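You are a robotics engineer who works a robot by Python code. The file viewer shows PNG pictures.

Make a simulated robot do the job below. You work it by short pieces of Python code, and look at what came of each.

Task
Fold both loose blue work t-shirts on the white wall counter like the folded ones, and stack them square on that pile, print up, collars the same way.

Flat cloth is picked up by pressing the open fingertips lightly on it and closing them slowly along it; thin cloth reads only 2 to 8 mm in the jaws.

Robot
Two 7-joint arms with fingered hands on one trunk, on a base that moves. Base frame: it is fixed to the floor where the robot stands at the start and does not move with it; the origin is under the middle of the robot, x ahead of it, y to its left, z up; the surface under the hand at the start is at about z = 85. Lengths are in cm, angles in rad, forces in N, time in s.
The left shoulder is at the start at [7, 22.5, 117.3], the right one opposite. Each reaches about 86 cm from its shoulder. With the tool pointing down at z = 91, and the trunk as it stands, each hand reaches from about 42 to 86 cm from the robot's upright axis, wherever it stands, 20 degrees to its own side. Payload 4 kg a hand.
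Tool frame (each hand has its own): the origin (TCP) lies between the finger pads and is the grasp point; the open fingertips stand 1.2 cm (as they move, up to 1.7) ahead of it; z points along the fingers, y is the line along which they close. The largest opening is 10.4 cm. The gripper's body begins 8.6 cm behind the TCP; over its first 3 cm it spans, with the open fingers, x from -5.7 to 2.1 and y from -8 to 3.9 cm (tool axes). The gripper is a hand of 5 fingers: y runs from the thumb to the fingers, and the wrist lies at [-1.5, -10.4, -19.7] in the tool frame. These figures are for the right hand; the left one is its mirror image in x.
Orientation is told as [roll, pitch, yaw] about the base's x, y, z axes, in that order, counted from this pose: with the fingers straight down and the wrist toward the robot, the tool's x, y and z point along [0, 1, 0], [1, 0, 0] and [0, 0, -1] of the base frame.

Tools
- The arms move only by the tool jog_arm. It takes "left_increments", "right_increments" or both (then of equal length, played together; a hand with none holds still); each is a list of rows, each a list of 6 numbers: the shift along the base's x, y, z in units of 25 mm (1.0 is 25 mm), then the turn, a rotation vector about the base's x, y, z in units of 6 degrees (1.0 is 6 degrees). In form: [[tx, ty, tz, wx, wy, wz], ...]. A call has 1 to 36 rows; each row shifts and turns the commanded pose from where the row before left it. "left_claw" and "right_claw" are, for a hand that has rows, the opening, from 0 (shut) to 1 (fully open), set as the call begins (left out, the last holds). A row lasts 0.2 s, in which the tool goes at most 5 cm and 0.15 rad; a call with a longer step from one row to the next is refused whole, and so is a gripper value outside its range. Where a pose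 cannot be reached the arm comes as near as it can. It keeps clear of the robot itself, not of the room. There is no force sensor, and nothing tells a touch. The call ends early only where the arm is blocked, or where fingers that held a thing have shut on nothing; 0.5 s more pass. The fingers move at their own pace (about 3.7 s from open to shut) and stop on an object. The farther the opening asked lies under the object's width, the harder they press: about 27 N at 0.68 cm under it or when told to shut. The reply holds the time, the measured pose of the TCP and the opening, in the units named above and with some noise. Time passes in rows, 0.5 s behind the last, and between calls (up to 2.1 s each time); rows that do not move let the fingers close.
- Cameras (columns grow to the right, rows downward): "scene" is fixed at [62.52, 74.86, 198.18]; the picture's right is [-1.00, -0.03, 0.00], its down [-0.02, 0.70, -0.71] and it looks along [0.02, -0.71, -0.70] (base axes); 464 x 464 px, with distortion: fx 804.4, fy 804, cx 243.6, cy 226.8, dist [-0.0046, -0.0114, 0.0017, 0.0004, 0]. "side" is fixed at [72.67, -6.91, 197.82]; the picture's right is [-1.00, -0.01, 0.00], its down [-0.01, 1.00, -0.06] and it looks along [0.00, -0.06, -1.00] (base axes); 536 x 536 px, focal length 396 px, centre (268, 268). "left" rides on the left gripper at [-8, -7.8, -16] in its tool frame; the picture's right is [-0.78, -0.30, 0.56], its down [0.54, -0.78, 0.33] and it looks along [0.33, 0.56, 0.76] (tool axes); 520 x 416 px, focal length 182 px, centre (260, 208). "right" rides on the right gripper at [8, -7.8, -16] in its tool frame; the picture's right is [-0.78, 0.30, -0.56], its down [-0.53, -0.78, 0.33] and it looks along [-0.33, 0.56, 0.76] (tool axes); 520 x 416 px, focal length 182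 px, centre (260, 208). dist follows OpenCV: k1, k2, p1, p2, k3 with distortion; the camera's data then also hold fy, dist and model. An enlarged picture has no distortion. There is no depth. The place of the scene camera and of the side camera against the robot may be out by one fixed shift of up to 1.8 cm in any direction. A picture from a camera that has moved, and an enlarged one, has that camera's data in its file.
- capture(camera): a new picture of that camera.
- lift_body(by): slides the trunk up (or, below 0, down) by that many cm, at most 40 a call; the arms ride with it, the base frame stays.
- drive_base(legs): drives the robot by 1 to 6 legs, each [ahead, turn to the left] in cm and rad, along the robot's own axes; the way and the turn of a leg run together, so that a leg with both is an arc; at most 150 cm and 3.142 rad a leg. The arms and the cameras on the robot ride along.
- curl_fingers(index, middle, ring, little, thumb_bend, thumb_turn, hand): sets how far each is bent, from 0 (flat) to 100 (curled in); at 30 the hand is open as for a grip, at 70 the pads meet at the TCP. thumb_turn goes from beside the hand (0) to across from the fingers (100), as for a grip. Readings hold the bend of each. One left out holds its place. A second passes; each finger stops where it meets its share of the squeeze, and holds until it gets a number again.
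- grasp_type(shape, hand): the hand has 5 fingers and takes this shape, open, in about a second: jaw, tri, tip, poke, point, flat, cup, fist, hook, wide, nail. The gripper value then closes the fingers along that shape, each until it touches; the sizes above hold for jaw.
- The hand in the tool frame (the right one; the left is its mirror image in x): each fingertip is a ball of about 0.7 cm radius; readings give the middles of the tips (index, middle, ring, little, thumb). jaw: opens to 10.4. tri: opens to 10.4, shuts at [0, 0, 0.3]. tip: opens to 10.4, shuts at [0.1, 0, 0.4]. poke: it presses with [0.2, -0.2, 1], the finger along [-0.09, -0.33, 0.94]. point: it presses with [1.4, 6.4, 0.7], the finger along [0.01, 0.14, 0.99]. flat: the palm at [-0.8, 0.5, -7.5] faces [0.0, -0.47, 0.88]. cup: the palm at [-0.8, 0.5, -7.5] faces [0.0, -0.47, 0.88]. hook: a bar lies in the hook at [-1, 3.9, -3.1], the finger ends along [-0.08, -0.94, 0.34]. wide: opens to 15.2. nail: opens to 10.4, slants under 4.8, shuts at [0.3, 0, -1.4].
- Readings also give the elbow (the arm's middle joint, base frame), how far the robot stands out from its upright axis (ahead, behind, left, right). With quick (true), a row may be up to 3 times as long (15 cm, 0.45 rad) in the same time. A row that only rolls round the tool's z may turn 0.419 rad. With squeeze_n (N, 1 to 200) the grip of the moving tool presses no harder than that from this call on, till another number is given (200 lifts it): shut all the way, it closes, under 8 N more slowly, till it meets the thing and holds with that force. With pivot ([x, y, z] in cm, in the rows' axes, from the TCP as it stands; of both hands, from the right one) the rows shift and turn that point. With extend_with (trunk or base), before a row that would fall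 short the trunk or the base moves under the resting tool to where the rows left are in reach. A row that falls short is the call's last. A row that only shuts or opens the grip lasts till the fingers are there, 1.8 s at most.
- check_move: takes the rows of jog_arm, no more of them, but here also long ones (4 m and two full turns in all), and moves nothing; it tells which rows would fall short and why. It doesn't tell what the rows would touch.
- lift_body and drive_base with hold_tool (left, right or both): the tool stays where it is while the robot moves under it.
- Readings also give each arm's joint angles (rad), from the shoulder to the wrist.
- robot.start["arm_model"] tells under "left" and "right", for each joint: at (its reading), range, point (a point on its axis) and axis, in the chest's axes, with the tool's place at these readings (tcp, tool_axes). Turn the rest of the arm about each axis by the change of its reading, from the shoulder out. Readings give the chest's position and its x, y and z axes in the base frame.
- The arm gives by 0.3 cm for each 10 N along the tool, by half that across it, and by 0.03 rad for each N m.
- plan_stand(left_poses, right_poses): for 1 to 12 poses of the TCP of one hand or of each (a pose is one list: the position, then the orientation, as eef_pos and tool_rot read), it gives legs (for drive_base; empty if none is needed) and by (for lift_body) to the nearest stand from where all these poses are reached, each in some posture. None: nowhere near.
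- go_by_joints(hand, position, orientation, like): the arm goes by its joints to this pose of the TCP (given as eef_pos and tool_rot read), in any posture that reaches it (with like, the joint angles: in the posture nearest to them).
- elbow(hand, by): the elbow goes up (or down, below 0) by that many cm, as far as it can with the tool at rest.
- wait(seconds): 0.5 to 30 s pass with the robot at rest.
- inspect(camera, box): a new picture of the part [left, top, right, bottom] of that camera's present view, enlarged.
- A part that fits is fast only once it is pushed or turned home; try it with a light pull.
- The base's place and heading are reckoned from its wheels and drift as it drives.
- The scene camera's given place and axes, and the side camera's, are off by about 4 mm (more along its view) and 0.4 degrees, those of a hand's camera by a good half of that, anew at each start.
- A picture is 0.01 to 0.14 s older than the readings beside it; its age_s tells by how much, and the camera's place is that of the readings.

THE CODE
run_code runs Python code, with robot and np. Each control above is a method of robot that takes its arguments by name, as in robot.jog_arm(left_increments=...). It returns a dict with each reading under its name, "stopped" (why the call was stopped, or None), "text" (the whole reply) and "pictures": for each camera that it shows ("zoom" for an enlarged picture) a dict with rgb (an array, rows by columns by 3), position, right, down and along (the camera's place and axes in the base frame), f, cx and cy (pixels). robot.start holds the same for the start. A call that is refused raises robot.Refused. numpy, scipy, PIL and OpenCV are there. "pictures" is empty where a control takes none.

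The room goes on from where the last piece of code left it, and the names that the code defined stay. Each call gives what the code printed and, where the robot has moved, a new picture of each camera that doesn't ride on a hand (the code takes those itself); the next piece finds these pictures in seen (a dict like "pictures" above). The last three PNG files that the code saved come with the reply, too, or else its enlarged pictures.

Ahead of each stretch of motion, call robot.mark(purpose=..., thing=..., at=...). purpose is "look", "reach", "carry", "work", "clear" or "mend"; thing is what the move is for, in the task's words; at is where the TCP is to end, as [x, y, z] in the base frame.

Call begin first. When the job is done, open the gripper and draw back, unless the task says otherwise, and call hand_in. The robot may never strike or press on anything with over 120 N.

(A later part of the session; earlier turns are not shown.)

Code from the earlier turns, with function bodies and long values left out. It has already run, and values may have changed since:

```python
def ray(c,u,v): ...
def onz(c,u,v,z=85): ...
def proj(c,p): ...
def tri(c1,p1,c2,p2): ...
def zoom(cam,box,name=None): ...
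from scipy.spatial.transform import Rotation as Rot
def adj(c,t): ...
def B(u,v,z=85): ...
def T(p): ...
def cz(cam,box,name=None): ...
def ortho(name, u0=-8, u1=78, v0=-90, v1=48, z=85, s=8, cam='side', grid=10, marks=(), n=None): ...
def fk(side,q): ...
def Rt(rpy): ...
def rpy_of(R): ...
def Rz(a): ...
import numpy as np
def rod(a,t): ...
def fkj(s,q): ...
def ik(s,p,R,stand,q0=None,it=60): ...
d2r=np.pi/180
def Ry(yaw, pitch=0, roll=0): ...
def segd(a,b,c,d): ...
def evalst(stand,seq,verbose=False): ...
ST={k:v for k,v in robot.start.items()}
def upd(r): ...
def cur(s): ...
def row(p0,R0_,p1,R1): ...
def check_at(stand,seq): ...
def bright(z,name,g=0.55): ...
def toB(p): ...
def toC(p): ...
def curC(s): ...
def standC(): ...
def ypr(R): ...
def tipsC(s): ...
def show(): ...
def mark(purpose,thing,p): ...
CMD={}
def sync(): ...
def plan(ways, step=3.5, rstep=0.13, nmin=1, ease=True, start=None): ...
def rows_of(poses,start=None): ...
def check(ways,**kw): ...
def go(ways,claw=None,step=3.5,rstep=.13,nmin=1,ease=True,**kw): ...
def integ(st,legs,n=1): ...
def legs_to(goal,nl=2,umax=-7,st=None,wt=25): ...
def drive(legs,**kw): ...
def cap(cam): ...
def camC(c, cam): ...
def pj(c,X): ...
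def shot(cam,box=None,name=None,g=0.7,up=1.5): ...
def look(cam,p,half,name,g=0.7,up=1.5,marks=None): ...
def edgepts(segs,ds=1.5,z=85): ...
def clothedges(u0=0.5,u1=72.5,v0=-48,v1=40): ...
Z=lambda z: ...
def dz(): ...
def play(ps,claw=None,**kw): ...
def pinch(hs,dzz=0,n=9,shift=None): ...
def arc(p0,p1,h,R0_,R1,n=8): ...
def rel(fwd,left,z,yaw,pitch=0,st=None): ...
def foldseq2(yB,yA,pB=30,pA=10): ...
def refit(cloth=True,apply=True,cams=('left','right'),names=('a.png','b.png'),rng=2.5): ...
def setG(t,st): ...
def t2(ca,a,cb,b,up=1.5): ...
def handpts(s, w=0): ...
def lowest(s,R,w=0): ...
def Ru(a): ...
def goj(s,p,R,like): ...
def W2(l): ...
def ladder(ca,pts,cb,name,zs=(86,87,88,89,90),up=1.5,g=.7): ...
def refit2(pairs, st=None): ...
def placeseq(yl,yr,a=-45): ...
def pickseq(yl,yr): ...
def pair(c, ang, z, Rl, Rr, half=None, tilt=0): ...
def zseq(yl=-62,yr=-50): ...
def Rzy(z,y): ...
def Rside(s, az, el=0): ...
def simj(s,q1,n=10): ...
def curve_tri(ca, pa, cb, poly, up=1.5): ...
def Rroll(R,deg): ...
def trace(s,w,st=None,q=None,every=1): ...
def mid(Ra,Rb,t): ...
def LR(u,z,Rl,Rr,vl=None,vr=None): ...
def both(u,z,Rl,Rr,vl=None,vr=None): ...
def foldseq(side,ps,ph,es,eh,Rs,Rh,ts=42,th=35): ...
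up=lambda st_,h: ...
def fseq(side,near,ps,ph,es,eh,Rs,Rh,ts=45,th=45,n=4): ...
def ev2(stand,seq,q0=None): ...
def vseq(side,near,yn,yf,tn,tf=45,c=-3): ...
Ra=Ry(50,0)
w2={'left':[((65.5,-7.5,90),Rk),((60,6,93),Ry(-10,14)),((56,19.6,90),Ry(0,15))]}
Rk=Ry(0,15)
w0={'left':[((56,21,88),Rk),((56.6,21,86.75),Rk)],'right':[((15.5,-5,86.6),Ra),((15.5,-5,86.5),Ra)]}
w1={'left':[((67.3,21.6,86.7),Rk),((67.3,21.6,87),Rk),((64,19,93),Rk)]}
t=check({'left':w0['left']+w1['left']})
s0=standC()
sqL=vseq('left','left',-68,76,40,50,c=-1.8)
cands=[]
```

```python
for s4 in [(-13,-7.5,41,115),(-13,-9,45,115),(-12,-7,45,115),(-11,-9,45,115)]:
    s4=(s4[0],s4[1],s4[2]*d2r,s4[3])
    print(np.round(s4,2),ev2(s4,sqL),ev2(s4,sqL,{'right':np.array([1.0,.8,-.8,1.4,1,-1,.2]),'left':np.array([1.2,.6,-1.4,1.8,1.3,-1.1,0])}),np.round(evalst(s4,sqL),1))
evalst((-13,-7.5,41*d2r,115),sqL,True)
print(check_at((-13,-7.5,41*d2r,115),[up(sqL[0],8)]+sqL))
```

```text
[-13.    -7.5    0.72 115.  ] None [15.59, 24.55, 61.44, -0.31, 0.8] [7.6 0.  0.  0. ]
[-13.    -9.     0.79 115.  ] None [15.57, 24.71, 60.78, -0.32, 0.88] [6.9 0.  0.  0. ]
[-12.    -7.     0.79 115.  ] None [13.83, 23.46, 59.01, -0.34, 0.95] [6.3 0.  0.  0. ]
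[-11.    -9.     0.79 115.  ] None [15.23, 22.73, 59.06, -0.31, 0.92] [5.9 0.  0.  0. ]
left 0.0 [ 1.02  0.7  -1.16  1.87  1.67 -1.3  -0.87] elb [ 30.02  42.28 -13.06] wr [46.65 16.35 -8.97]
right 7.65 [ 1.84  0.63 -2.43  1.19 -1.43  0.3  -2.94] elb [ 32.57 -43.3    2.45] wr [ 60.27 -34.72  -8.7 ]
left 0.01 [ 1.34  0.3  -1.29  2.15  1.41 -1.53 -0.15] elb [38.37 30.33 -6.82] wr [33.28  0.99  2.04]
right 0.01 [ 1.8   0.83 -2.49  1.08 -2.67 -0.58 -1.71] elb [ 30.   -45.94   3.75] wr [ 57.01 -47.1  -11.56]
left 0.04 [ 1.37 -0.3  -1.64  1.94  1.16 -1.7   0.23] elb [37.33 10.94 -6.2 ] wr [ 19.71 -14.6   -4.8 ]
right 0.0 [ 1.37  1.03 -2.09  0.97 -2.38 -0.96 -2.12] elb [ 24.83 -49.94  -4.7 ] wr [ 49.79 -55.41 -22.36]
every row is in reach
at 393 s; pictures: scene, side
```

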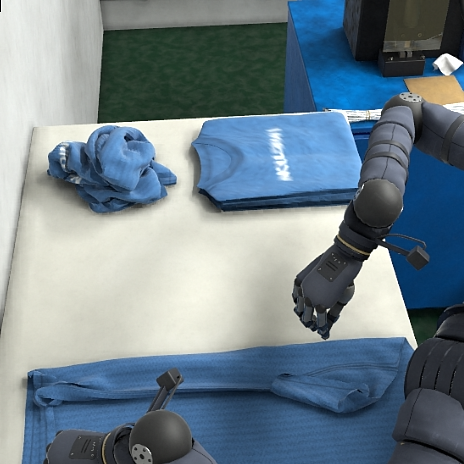

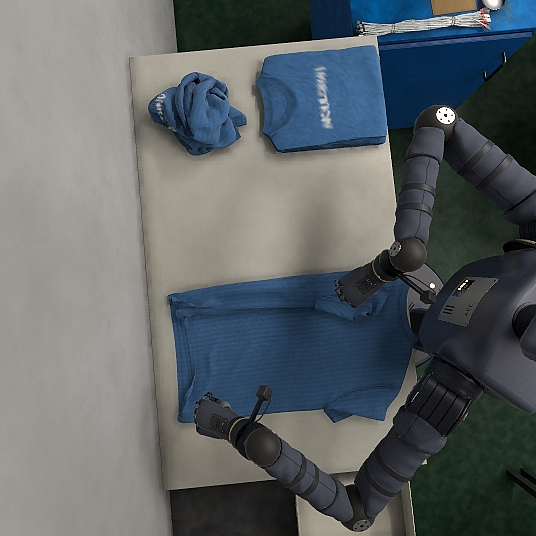

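```python
sL=(-13.5,-7,42*d2r,115)
for nl in (2,3):print(legs_to(sL,nl,umax=-8.5))
lg=legs_to(sL,3,umax=-8.5)
tr=integ(standC(),np.array(lg),4)
hl=((27,22,98),Ry(-35));hr=((36,-7,98),Ry(35))
q={s:np.array(ST[s+'_joint angles']) for s in('left','right')}
for e in tr:
    o=[]
    for s,h in(('left',hl),('right',hr)):
        er,q[s],pts,_=ik(s,*h,(*e[:3],115),q[s]);o+=[round(er,1),q[s]]
    print(np.round(e,2),*o)
print(check({'left':[hl],'right':[hr]}))
```

```text
[[6.24, 2.312], [-13.04, -0.862]]
[[6.02, -0.033], [0.0, 1.68], [-7.43, -0.197]]
[-11.84   1.52  -0.73] 4.2 [-0.71  0.45  1.72  2.45  1.72 -1.9  -0.11] 0.0 [ 1.48 -0.15 -1.4   1.47  1.29 -1.12  0.28]
[-10.72   0.51  -0.73] 4.0 [-0.74  0.38  1.79  2.45  1.76 -1.89 -0.17] 0.0 [ 1.49 -0.15 -1.41  1.51  1.28 -1.13  0.33]
[-9.6  -0.5  -0.74] 3.7 [-0.78  0.31  1.86  2.45  1.8  -1.89 -0.23] 0.0 [ 1.49 -0.17 -1.41  1.55  1.26 -1.13  0.38]
[-8.5  -1.52 -0.75] 3.3 [-0.81  0.24  1.92  2.45  1.84 -1.88 -0.29] 0.0 [ 1.49 -0.18 -1.42  1.58  1.24 -1.14  0.42]
[-8.5  -1.52 -0.33] 4.7 [-0.73  0.92  1.23  2.45  1.68 -1.57  0.04] 0.0 [ 1.49  0.31 -1.4   1.96  1.13 -1.24  0.73]
[-8.5  -1.52  0.09] 0.8 [-0.63  1.85  0.68  2.45  1.49 -0.82  0.44] 0.0 [ 1.47  0.86 -1.35  2.32  1.09 -1.33  0.96]
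[-8.5  -1.52  0.51] 0.0 [-0.99  2.51  1.    2.16  1.63 -0.55  0.38] 3.5 [ 1.5   1.49 -1.33  2.45  1.33 -1.3   0.89]
[-8.5  -1.52  0.93] 12.7 [-1.09  2.51  1.39  2.13  1.55 -0.5   0.13] 6.6 [ 1.73  2.37 -1.45  2.45  1.67 -1.27  0.36]
[-9.64 -2.98  0.88] 11.4 [-1.09  2.51  1.39  2.08  1.58 -0.54  0.11] 5.9 [ 1.77  2.16 -1.5   2.45  1.56 -1.31  0.54]
[-10.86  -4.38   0.83] 10.0 [-1.09  2.51  1.1   2.11  1.84 -0.35 -0.09] 4.9 [ 1.78  1.97 -1.54  2.45  1.45 -1.33  0.7 ]
[-12.14  -5.72   0.78] 8.7 [-1.09  2.51  1.09  2.05  1.88 -0.38 -0.12] 3.7 [ 1.78  1.8  -1.58  2.45  1.35 -1.33  0.83]
[-13.49  -7.     0.73] 7.5 [-1.09  2.51  1.07  2.    1.92 -0.4  -0.16] 2.1 [ 1.77  1.66 -1.61  2.45  1.25 -1.31  0.94]
left hand would fall short: row 7, 8, 9, 10 (row 7: joint 4 at its end (1 is at the shoulder); short by 2.0 cm and 0.017 rad; the last pose is in reach with the trunk moved by -15.0 cm; with extend_with the robot looks for a place from which the rows are in reach)
at 393 s; pictures: scene, side
```

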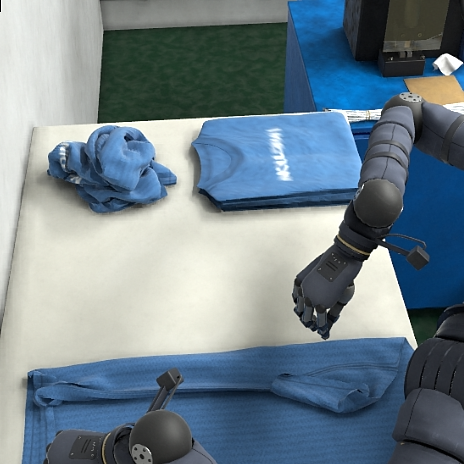

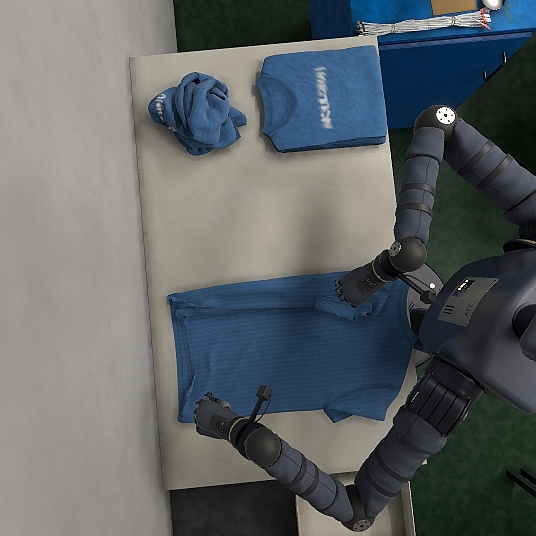

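```python
show()
hl=rel(46,12,100,-70);hr=rel(53,-21,101,30)
w={'left':[((44,-6,101),Ry(-65,5)),hl],'right':[((17,-30,101),Ry(10)),hr]}
t=check(w);print(t,hl[0],hr[0])
trace('left',w,every=3)
```

```text
t 393.0 stopped None stand [-12.97   2.51 -41.08 114.92]
  left [55.87 13.99 97.89] [-19.99   9.91   0.  ] w 0.0 q [-0.424, 1.143, 0.766, 2.035, 0.937, -1.281, 0.501]
  right [17.93 -8.9  97.88] [34.9  -0.    0.17] w 0.0 q [1.459, 0.222, -1.386, 2.182, 1.192, -1.237, 0.654]
every row is in reach [ 29.59 -18.67 100.  ] [ 13.19 -48.15 101.  ]
[55.3 12.4 98.3] 0.0 [-0.42  1.16  0.76  2.06  0.97 -1.28  0.48] elb [ 24.6  40.4 103.4] wr [ 43.3  19.1 116. ]
[ 50.5   3.3 100.1] 0.0 [-0.35  1.38  0.58  2.11  1.2  -1.15  0.45] elb [ 28.4  39.6 109.6] wr [ 41.8  13.  118.3]
[ 44.6  -5.3 101. ] 0.0 [-0.4   1.78  0.45  2.12  1.52 -0.8   0.35] elb [ 31.7  36.  121.3] wr [ 40.4   6.3 119.7]
[ 38.1 -12.2 100.9] 0.0 [-0.63  2.06  0.61  2.1   1.86 -0.62  0.01] elb [ 34.2  29.2 127.3] wr [ 38.5  -0.7 120.1]
[ 30.9 -17.9 100.2] 0.0 [-0.86  2.27  0.85  2.04  2.12 -0.63 -0.33] elb [ 36.4  21.6 128.5] wr [ 35.4  -8.2 119.9]
at 393 s; pictures: scene, side
```

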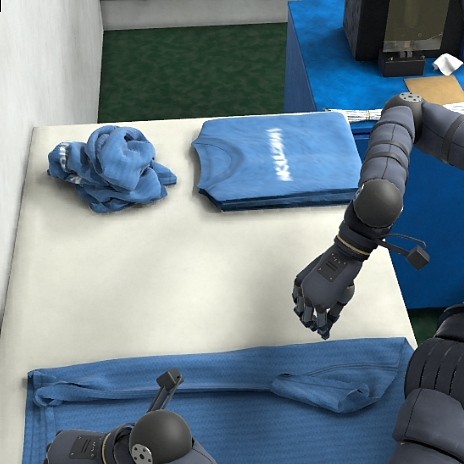

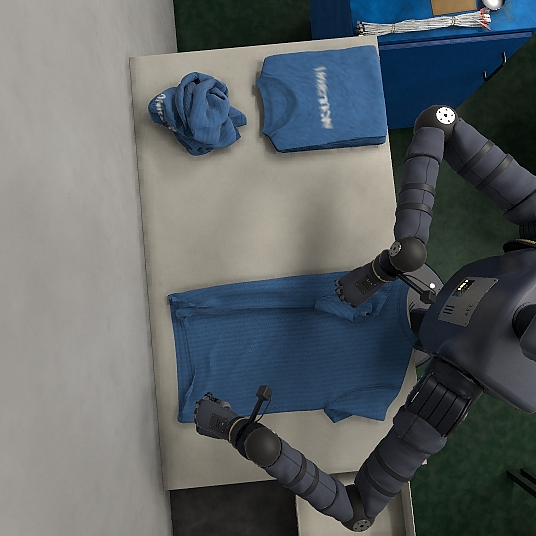

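```python
e,qL,pts,_=ik('left',*hl,standC(),np.array([1.1,0.8,-1.2,1.9,1.6,-1.2,-0.3]));print(e,qL)
simj('left',qL)
print(check({'right':w['right']}))
```

```text
0.0003769521029061738 [ 1.29  0.9  -1.06  2.03  1.63 -1.26 -0.14]
0.0 [56.14 13.66 97.92] wrist [ 43.81  19.77 115.55] elbow [ 24.31  40.45 103.01]
0.11 [54.17  8.43 96.27] wrist [ 44.08  17.06 114.27] elbow [ 25.74  38.56 101.37]
0.22 [51.76  2.97 95.52] wrist [ 44.12  13.8  113.54] elbow [ 27.44  36.36 100.2 ]
0.33 [48.9  -2.36 95.55] wrist [ 43.84  10.16 113.38] elbow [29.33 33.92 99.6 ]
0.44 [45.63 -7.24 96.17] wrist [ 43.17   6.33 113.79] elbow [31.33 31.33 99.63]
0.56 [ 42.07 -11.39  97.13] wrist [ 42.08   2.52 114.65] elbow [ 33.34  28.67 100.35]
0.67 [ 38.44 -14.65  98.17] wrist [ 40.58  -1.1  115.84] elbow [ 35.26  26.07 101.76]
0.78 [ 34.97 -16.94  99.06] wrist [ 38.76  -4.37 117.18] elbow [ 36.97  23.63 103.84]
0.89 [ 31.94 -18.25  99.68] wrist [ 36.75  -7.18 118.52] elbow [ 38.37  21.44 106.55]
1.0 [ 29.59 -18.67 100.  ] wrist [ 34.75  -9.46 119.72] elbow [ 39.39  19.6  109.79]
every row is in reach
at 393 s; pictures: scene, side
```

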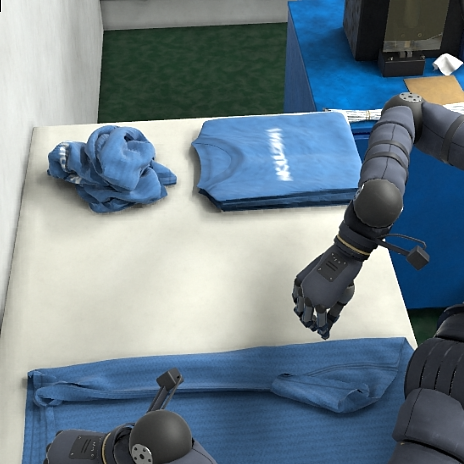

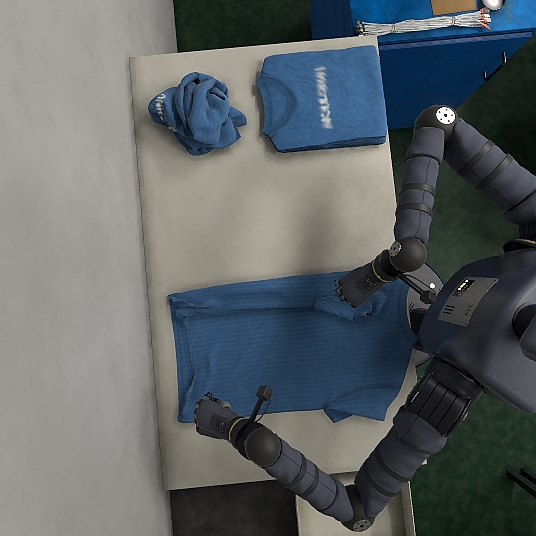

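```python
mark('reach','blue t-shirt left sleeve and hem corner',(15,24,86.3))
go({'right':w['right']},claw={'right':4.6})
goj('left',*hl,qL)
drive(lg);show()
cL=shot('left',None,'a.png');cR=shot('right',None,'b.png')
ortho('c.png',-8,74,-32,40,z=85.6,s=10,grid=5)
```

```text
t 406.2 stopped None stand [-13.83  -7.31  41.66 114.99]
  left [13.04 32.64 99.91] [-28.59   0.17  -0.11] w 0.16 q [1.258, 0.885, -1.03, 2.018, 1.614, -1.278, -0.152]
  right [ 39.96  12.57 100.84] [71.39 -0.11  0.11] w 4.54 q [1.436, 1.049, -1.223, 1.974, 1.351, -1.213, 0.412]
at 406 s; pictures: scene, side, a.png, b.png, c.png
```

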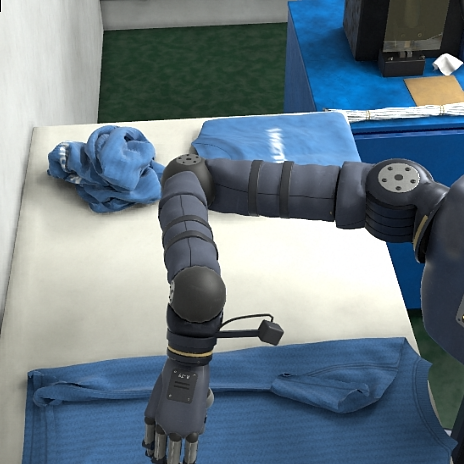

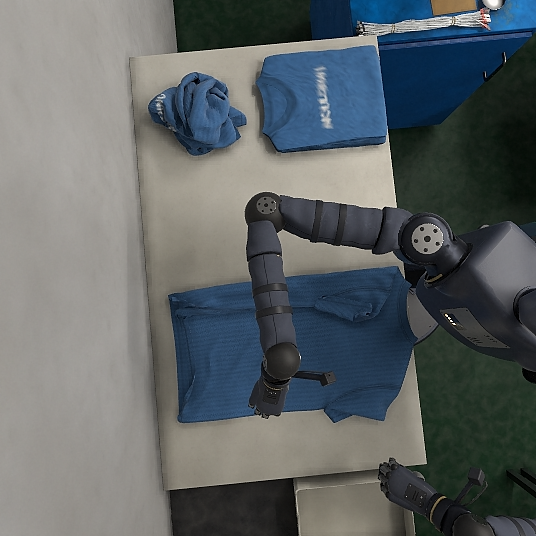

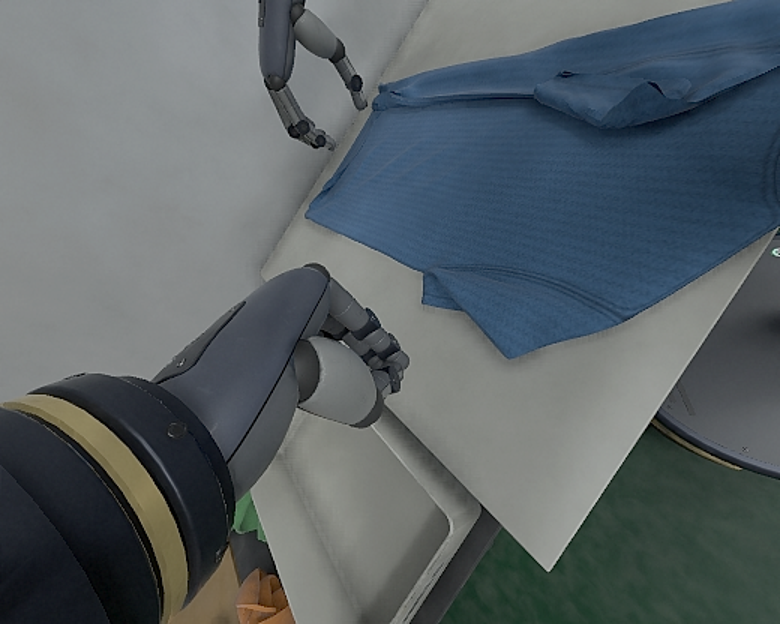

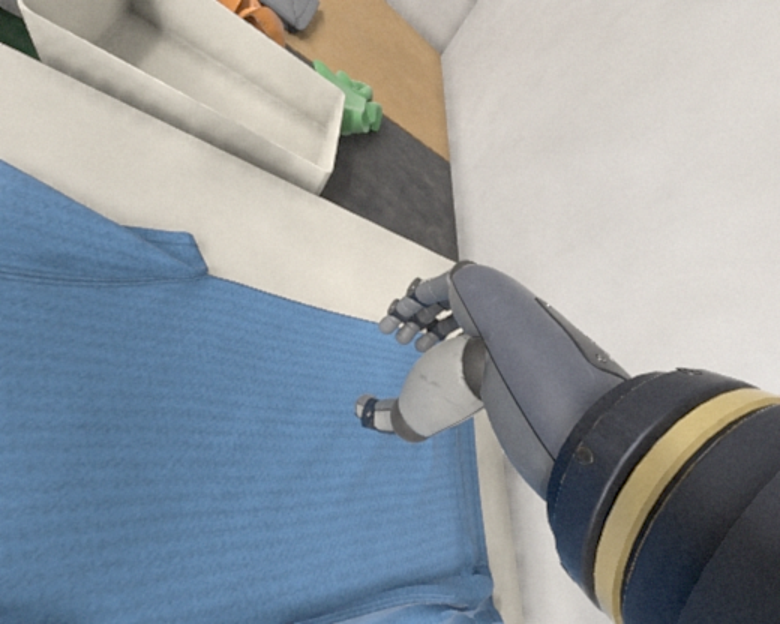

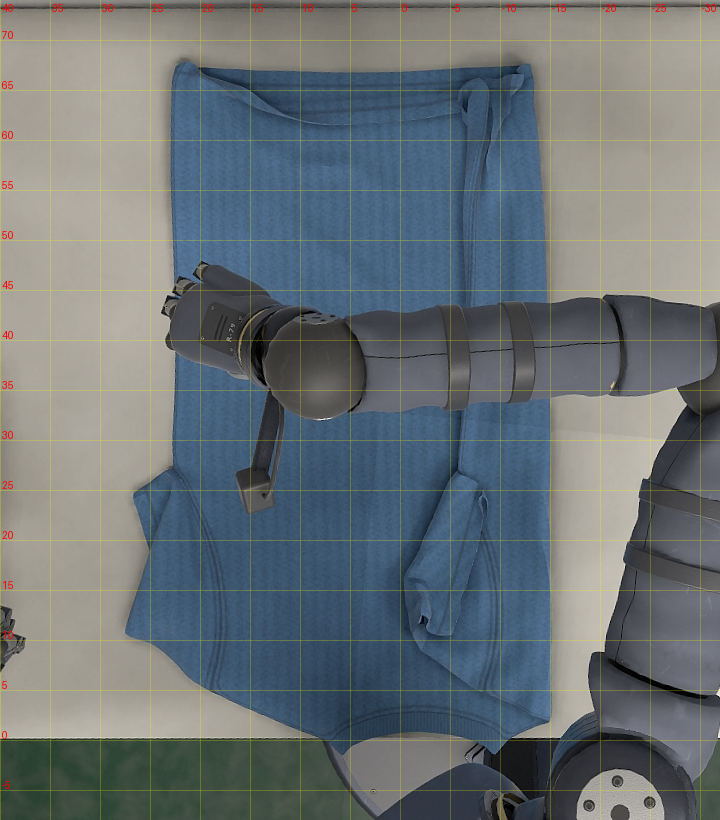

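```python
pairs=[(onz(cL,549/1.5,572/1.5,85),(0.2,40.4)),(onz(cL,510/1.5,359/1.5,85.7),(10.7,27.5)),(onz(cL,422/1.5,303/1.5,85.4),(24.7,26.7)),(onz(cR,192/1.5,235/1.5,85.4),(24.7,26.7)),(onz(cR,208/1.5,274/1.5,85.5),(27.2,22.8))]
print(pairs);refit2(pairs)
Rs=Ry(-72);Rh=Ry(78)
ps_=np.array([13.9,24.2,86.25]);ph_=np.array([62.3,20.9,86.1])
shS=Rs[:,1]*2.1;shH=-Rh[:,1]*2.1
es_=np.array([14.3,4.0,88.9]);eh_=np.array([61.9,11.6,88.4])
wa={'right':[(ph_+[-4,-1,6],Rh),(ph_+Z(1.5),Rh),(ph_,Rh)],'left':[(ps_+[-0.5,1.5,6],Ry(-62)),(ps_+Z(1.5),Rs),(ps_,Rs)]}
ReS=Ru(42)@Ry(-75);ReH=Ru(50)@Rh
wf={'right':arc(ph_+shH,eh_,2.5,Rh,ReH),'left':arc(ps_+shS,es_,5,Rs,ReS)}
print(check({s:wa[s]+wf[s] for s in wa}))
print(check({'left':wa['left']+wf['left']+[(es_+[0,-4,0],ReS)],'right':wa['right']+wf['right']+[(eh_+[0,-4,0],ReH)]}))
```

```text
[(array([-0.35, 40.6 , 85.  ]), (0.2, 40.4)), (array([10.85, 27.45, 85.7 ]), (10.7, 27.5)), (array([24.41, 26.92, 85.4 ]), (24.7, 26.7)), (array([24.45, 26.79, 85.4 ]), (24.7, 26.7)), (array([27.01, 22.81, 85.5 ]), (27.2, 22.8))]
refit2 [0.08 0.03] -0.2261799314705081 [-0.28  0.17  0.37 -0.12 -0.07  0.1  -0.03 -0.03  0.01 -0.13]
every row is in reach
every row is in reach
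at 406 s; pictures: scene, side
```

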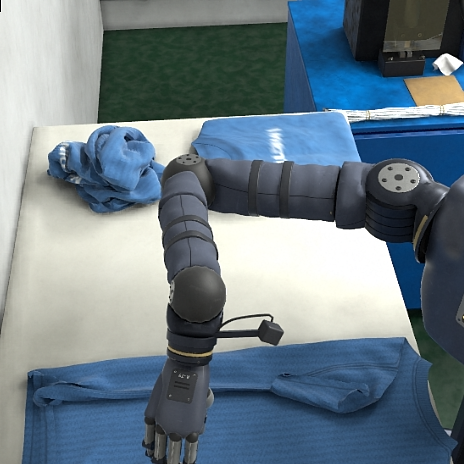

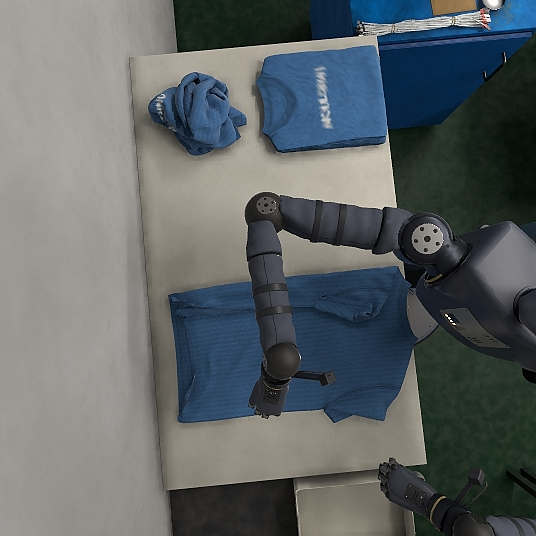

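```python
mark('reach','blue t-shirt left sleeve and hem corner',ps_)
go(wa,claw={'left':4.6,'right':4.6},step=3.0);dz()
pinch(['left','right'],0,9,shift={'right':shH,'left':shS});dz()
cL=look('left',ps_+shS,7,'a.png');cR=look('right',ph_+shH,7,'b.png')
ortho('c.png',-8,74,-32,40,z=85.5,s=10,grid=5)
```

```text
left meas-cmd [-0.04 -0.12  0.27] z 86.52 w 4.68 tips z [ 0.39  0.35  0.   -1.17  0.36]
   right meas-cmd [-0.12 -0.05  0.24] z 86.34 w 4.56 tips z [ 0.52  0.33  0.05 -1.22  0.37]
   left meas-cmd [-0.04 -0.13  0.35] z 86.6 w 0.0 tips z [ 0.26  0.34  0.02 -1.24  0.38]
   right meas-cmd [-0.05 -0.06  0.28] z 86.38 w 0.0 tips z [ 0.38  0.47  0.14 -1.18  0.3 ]
at 412 s; pictures: scene, side, a.png, b.png, c.png
```

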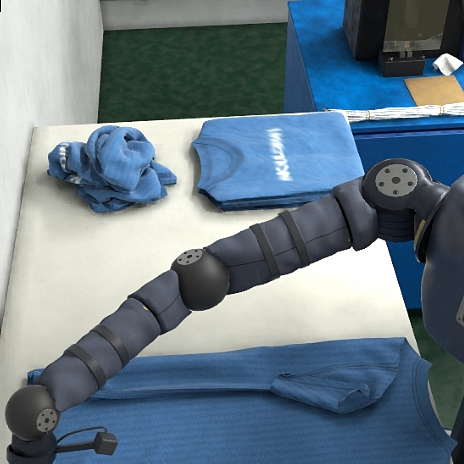

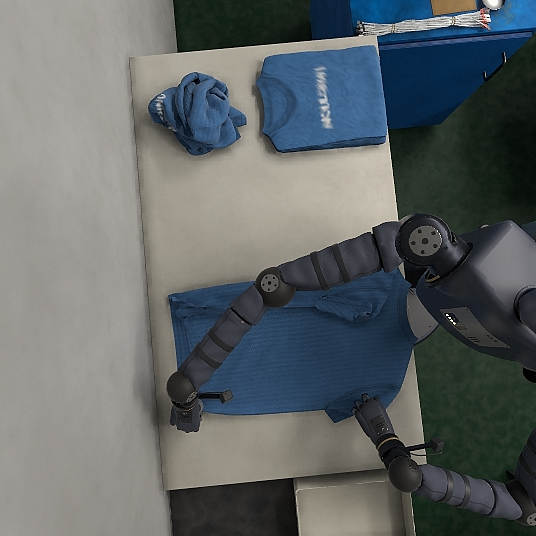

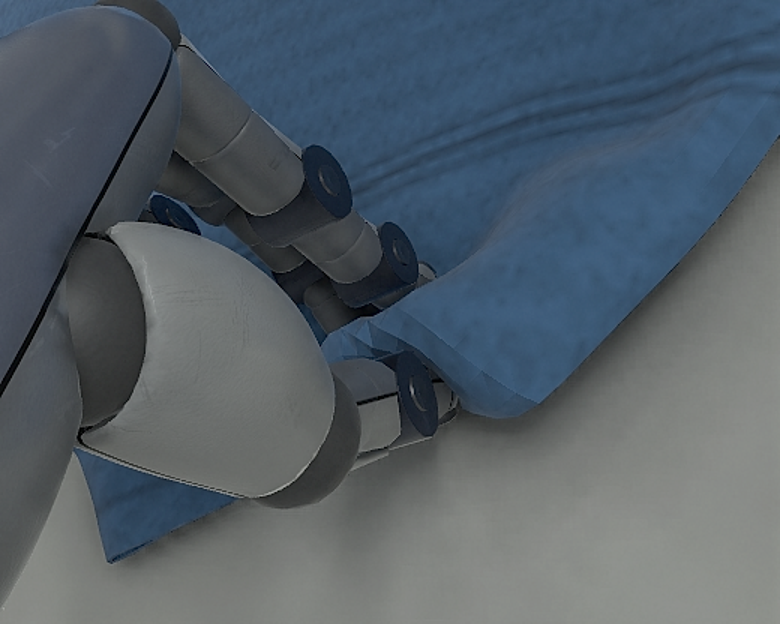

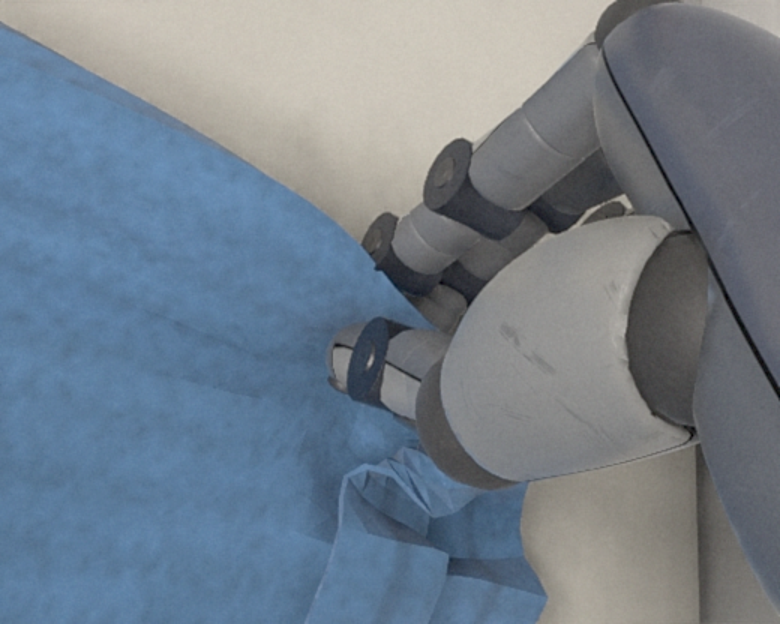

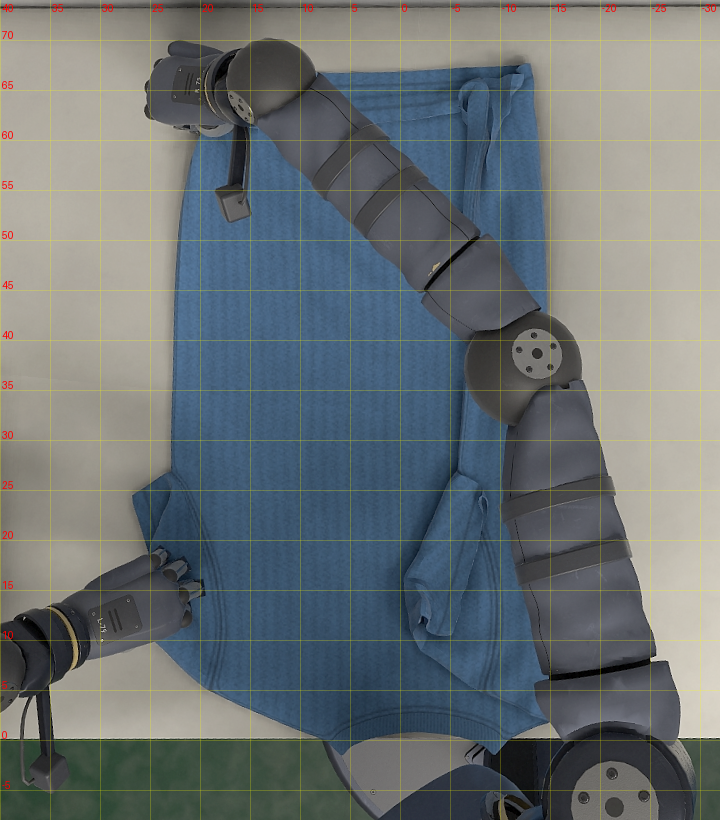

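```python
wf={'right':arc(CMD['right'][0],eh_,2.5,Rh,ReH),'left':arc(CMD['left'][0],es_,5,Rs,ReS)}
t=check(wf);print(t)
if 'every row' in t:
    mark('work','blue t-shirt: fold the left side',es_)
    go(wf,step=2.5,rstep=0.1);show()
    cL=shot('left',None,'a.png');cR=shot('right',None,'b.png')
    ortho('c.png',-8,74,-32,30,z=85.8,s=10,grid=5)
```

```text
every row is in reach
t 415.8 stopped None stand [-13.76  -7.29  41.43 115.01]
  left [14.19  4.05 88.96] [-70.35 -40.11  13.29] w 0.0 q [1.433, -0.197, -1.635, 1.936, 1.257, -1.658, 0.033]
  right [61.87 11.46 88.42] [71.45 48.41 13.98] w 0.0 q [0.686, 0.749, -0.429, 0.883, 2.395, -0.918, -1.466]
at 416 s; pictures: scene, side, a.png, b.png, c.png
```

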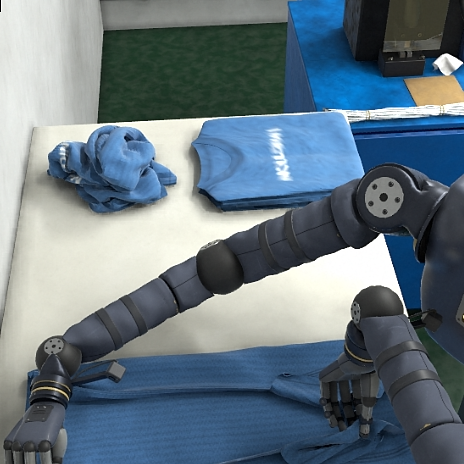

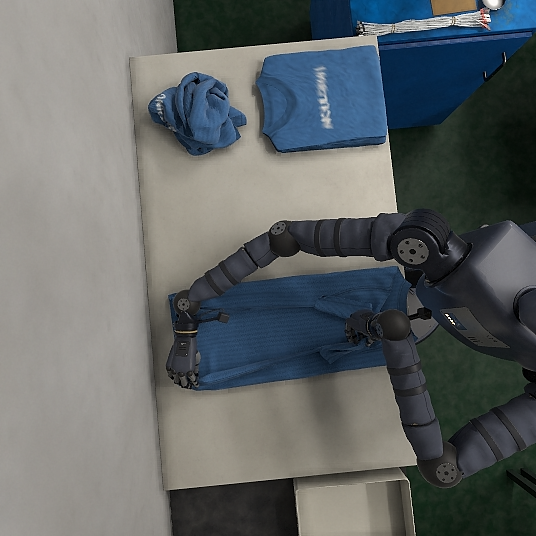

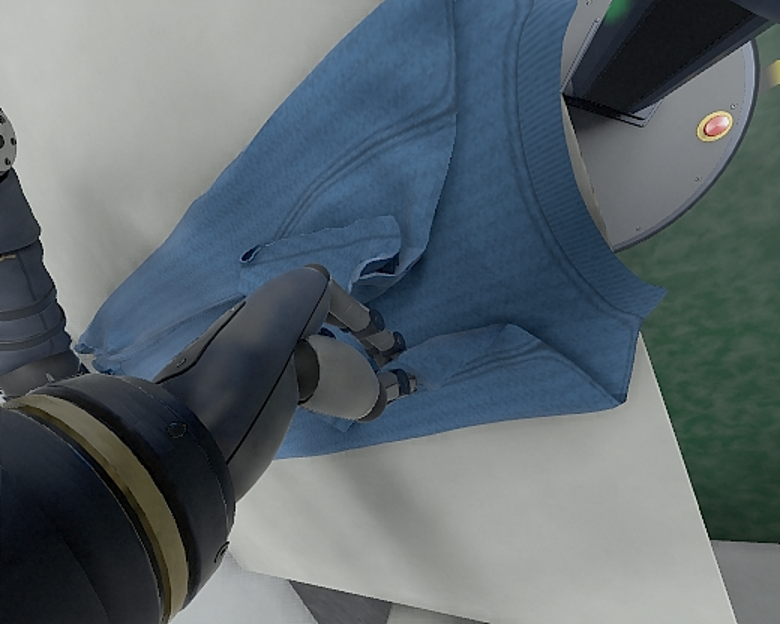

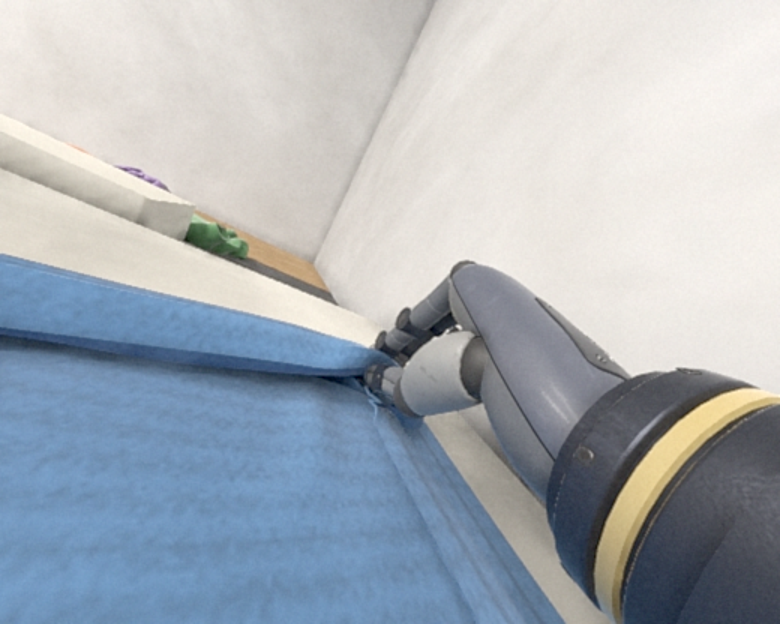

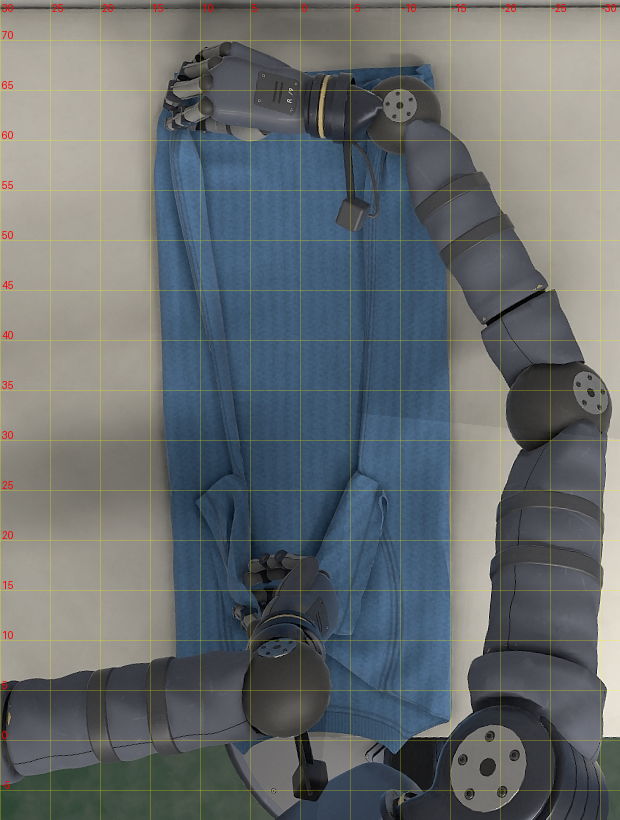

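```python
w={'right':[((62.2,7.4,88.2),ReH)],'left':[((14.2,2.7,88.9),ReS)]}
t=check(w);print(t)
if 'every row' in t:
    go(w,step=1.2,nmin=4);show()
    cL=shot('left',None,'a.png');cR=shot('right',None,'b.png')
    ortho('c.png',-8,74,-32,30,z=85.8,s=10,grid=5)
```

```text
every row is in reach
t 417.3 stopped None stand [-13.76  -7.29  41.43 115.01]
  left [14.13  2.73 88.97] [-70.35 -40.11  13.29] w 0.0 q [1.429, -0.237, -1.635, 1.915, 1.257, -1.665, 0.052]
  right [62.1   7.33 88.28] [71.45 48.41 13.98] w 0.0 q [0.62, 0.808, -0.372, 0.899, 2.423, -0.976, -1.478]
at 417 s; pictures: scene, side, a.png, b.png, c.png
```

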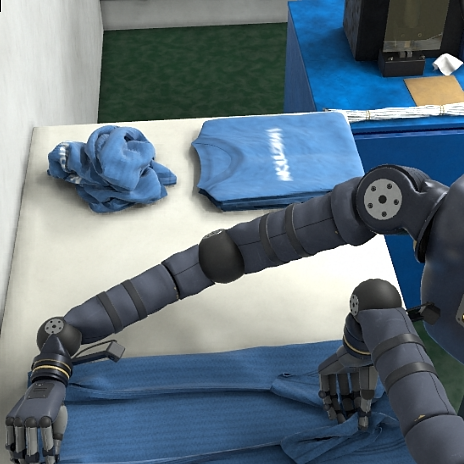

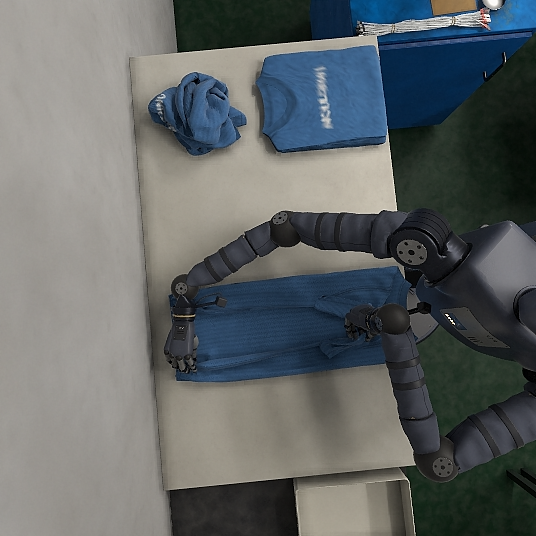

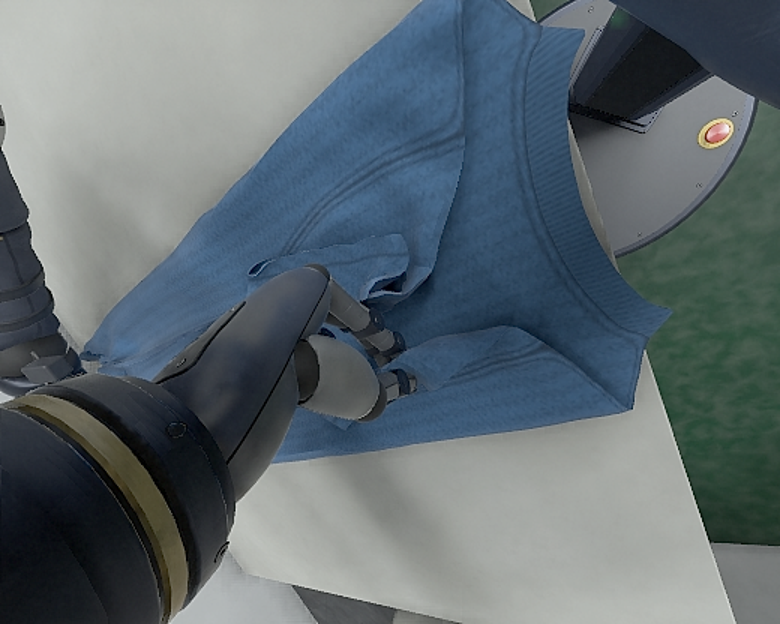

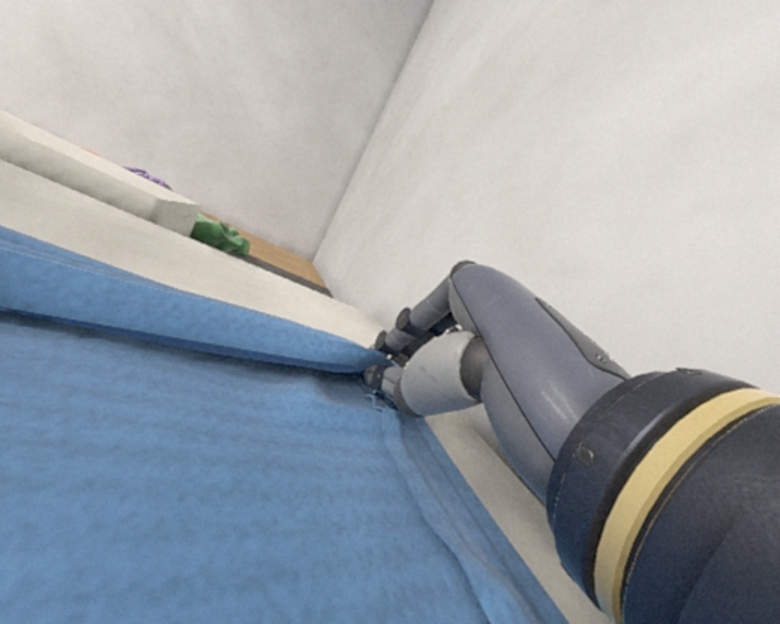

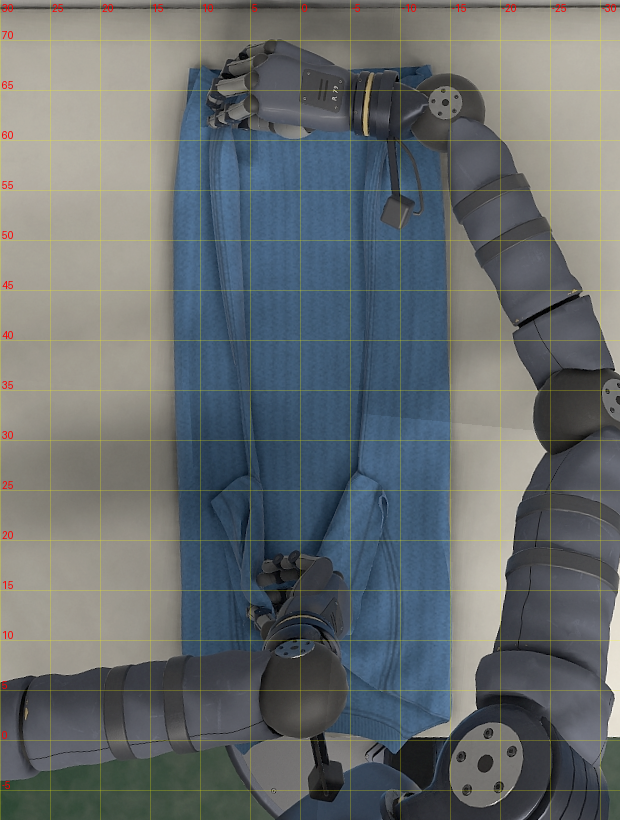

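```python
mark('clear','blue t-shirt',(55,-4,97))
pl,Rl=CMD['left'];pr,Rr=CMD['right']
ps={'right':[(pr+np.array([0,-0.15*k,0.26*k]),Rr) for k in range(1,6)],'left':[(pl+np.array([0,-0.1*k,0.2*k]),Rl) for k in range(1,6)]}
w={'right':[(pr+[0,-4.5,2.3],Rr),((57,-3,96),Ru(25)@Ry(70))],'left':[(pl+[0.5,-2.2,2.6],Ru(30)@Ry(-70)),((21,3,97),Ry(-45))]}
t=check({s:[ps[s][-1]]+w[s] for s in w});print(t)
if 'every row' in t:
    play(ps,claw={'left':3.3,'right':3.3})
    go(w,step=2.5);show()
    cL=shot('left',None,'a.png');cR=shot('right',None,'b.png')
    ortho('c.png',-8,74,-32,30,z=85.8,s=10,grid=5)
```

```text
every row is in reach
t 421.3 stopped None stand [-13.75  -7.29  41.43 114.98]
  left [20.93  2.95 97.12] [-44.91   0.17   0.  ] w 3.54 q [1.428, 0.138, -1.389, 2.002, 1.286, -1.162, 0.361]
  right [56.98 -3.06 96.05] [68.07 23.32  9.  ] w 3.56 q [0.452, 1.408, -0.461, 1.546, 2.194, -0.733, -0.756]
at 421 s; pictures: scene, side, a.png, b.png, c.png
```

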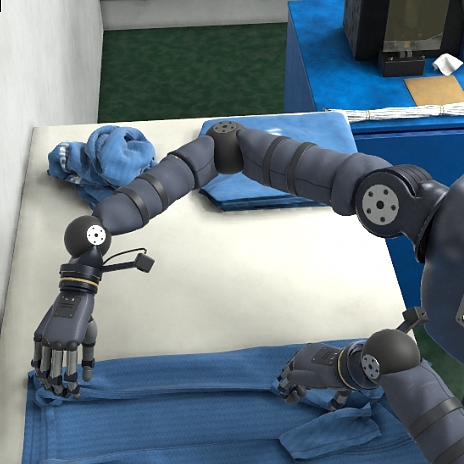

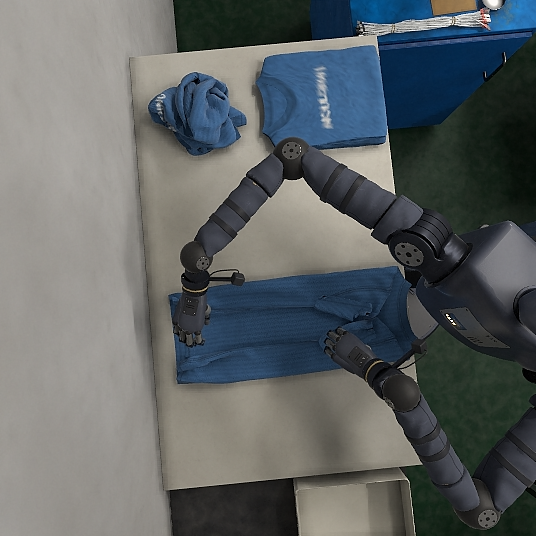

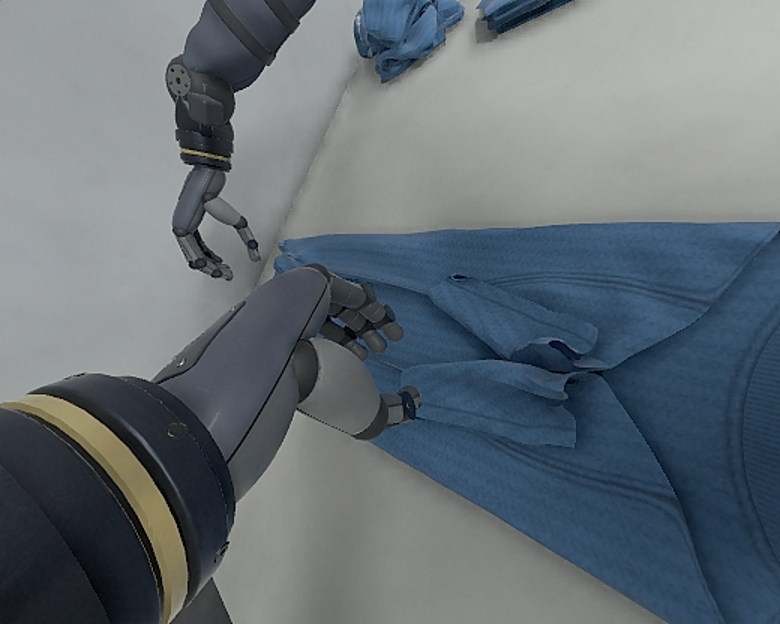

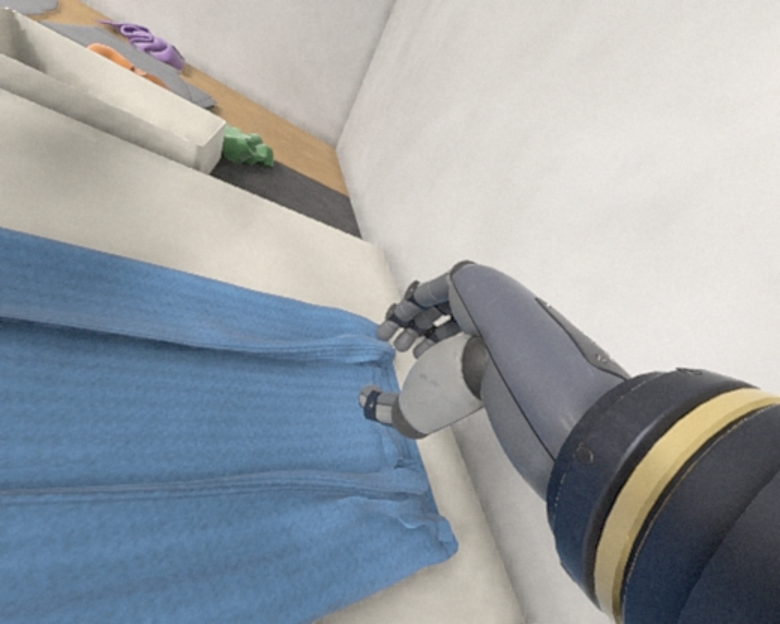

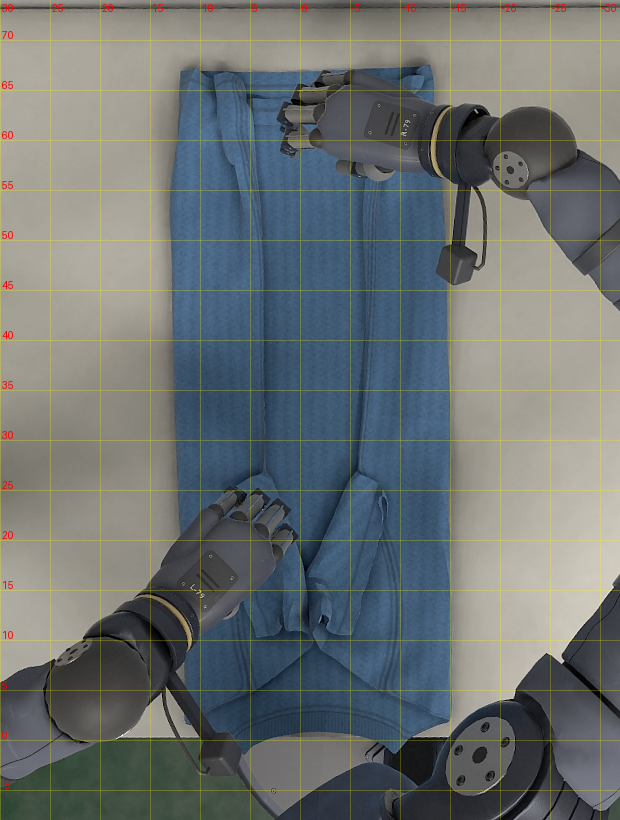

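```python
s0=standC();lg=[[3.2,-s0[2]]];s1=(*integ(s0,np.array(lg))[-1][:3],115);print(s1)
def hp(u,z,pit,vl=9.0,vr=-10.0,yw=20):
    Rv=Rot.from_euler('y',-pit*d2r).as_matrix()
    return {'left':(np.array([u,vl,z]),Rv@Ry(-yw)),'right':(np.array([u,vr,z]),Rv@Ry(yw))}
print(check_at(s1,[hp(62,93,0),hp(65.1,86.3,0),hp(63,86.3,0),hp(50,99,15),hp(37,109,30)]))
for bu in (-36,-39,-42):
    s2=(bu,s1[1],0,115)
    print(bu,check_at(s2,[hp(37,109,30),hp(22,99,40),hp(9,89.3,48),hp(4,89.3,48)])[:300])
    print('    drag',check_at(s2,[hp(12,90,8,8,-11),hp(4,87,8,8,-11)])[:300])
```

```text
(np.float64(-10.823396898459459), np.float64(-6.185839724202525), np.float64(0.0), 115)
every row is in reach
-36 left hand would fall short: row 4 (row 4: joint 4 at its end (1 is at the shoulder); short by 1.4 cm and 0.0 rad; the last pose is in reach with the trunk moved by 5.0 cm; with extend_with the robot looks for a place from which the rows are in reach)
    drag left hand would fall short: row 2 (row 2: joint 4 at its end (1 is at the shoulder); short by 0.6 cm and 0.0 rad; the last pose is in reach with the trunk moved by 5.0 cm; with extend_with the robot looks for a place from which the rows are in reach)
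-39 every row is in reach
    drag every row is in reach
-42 every row is in reach
    drag every row is in reach
at 421 s; pictures: scene, side
```

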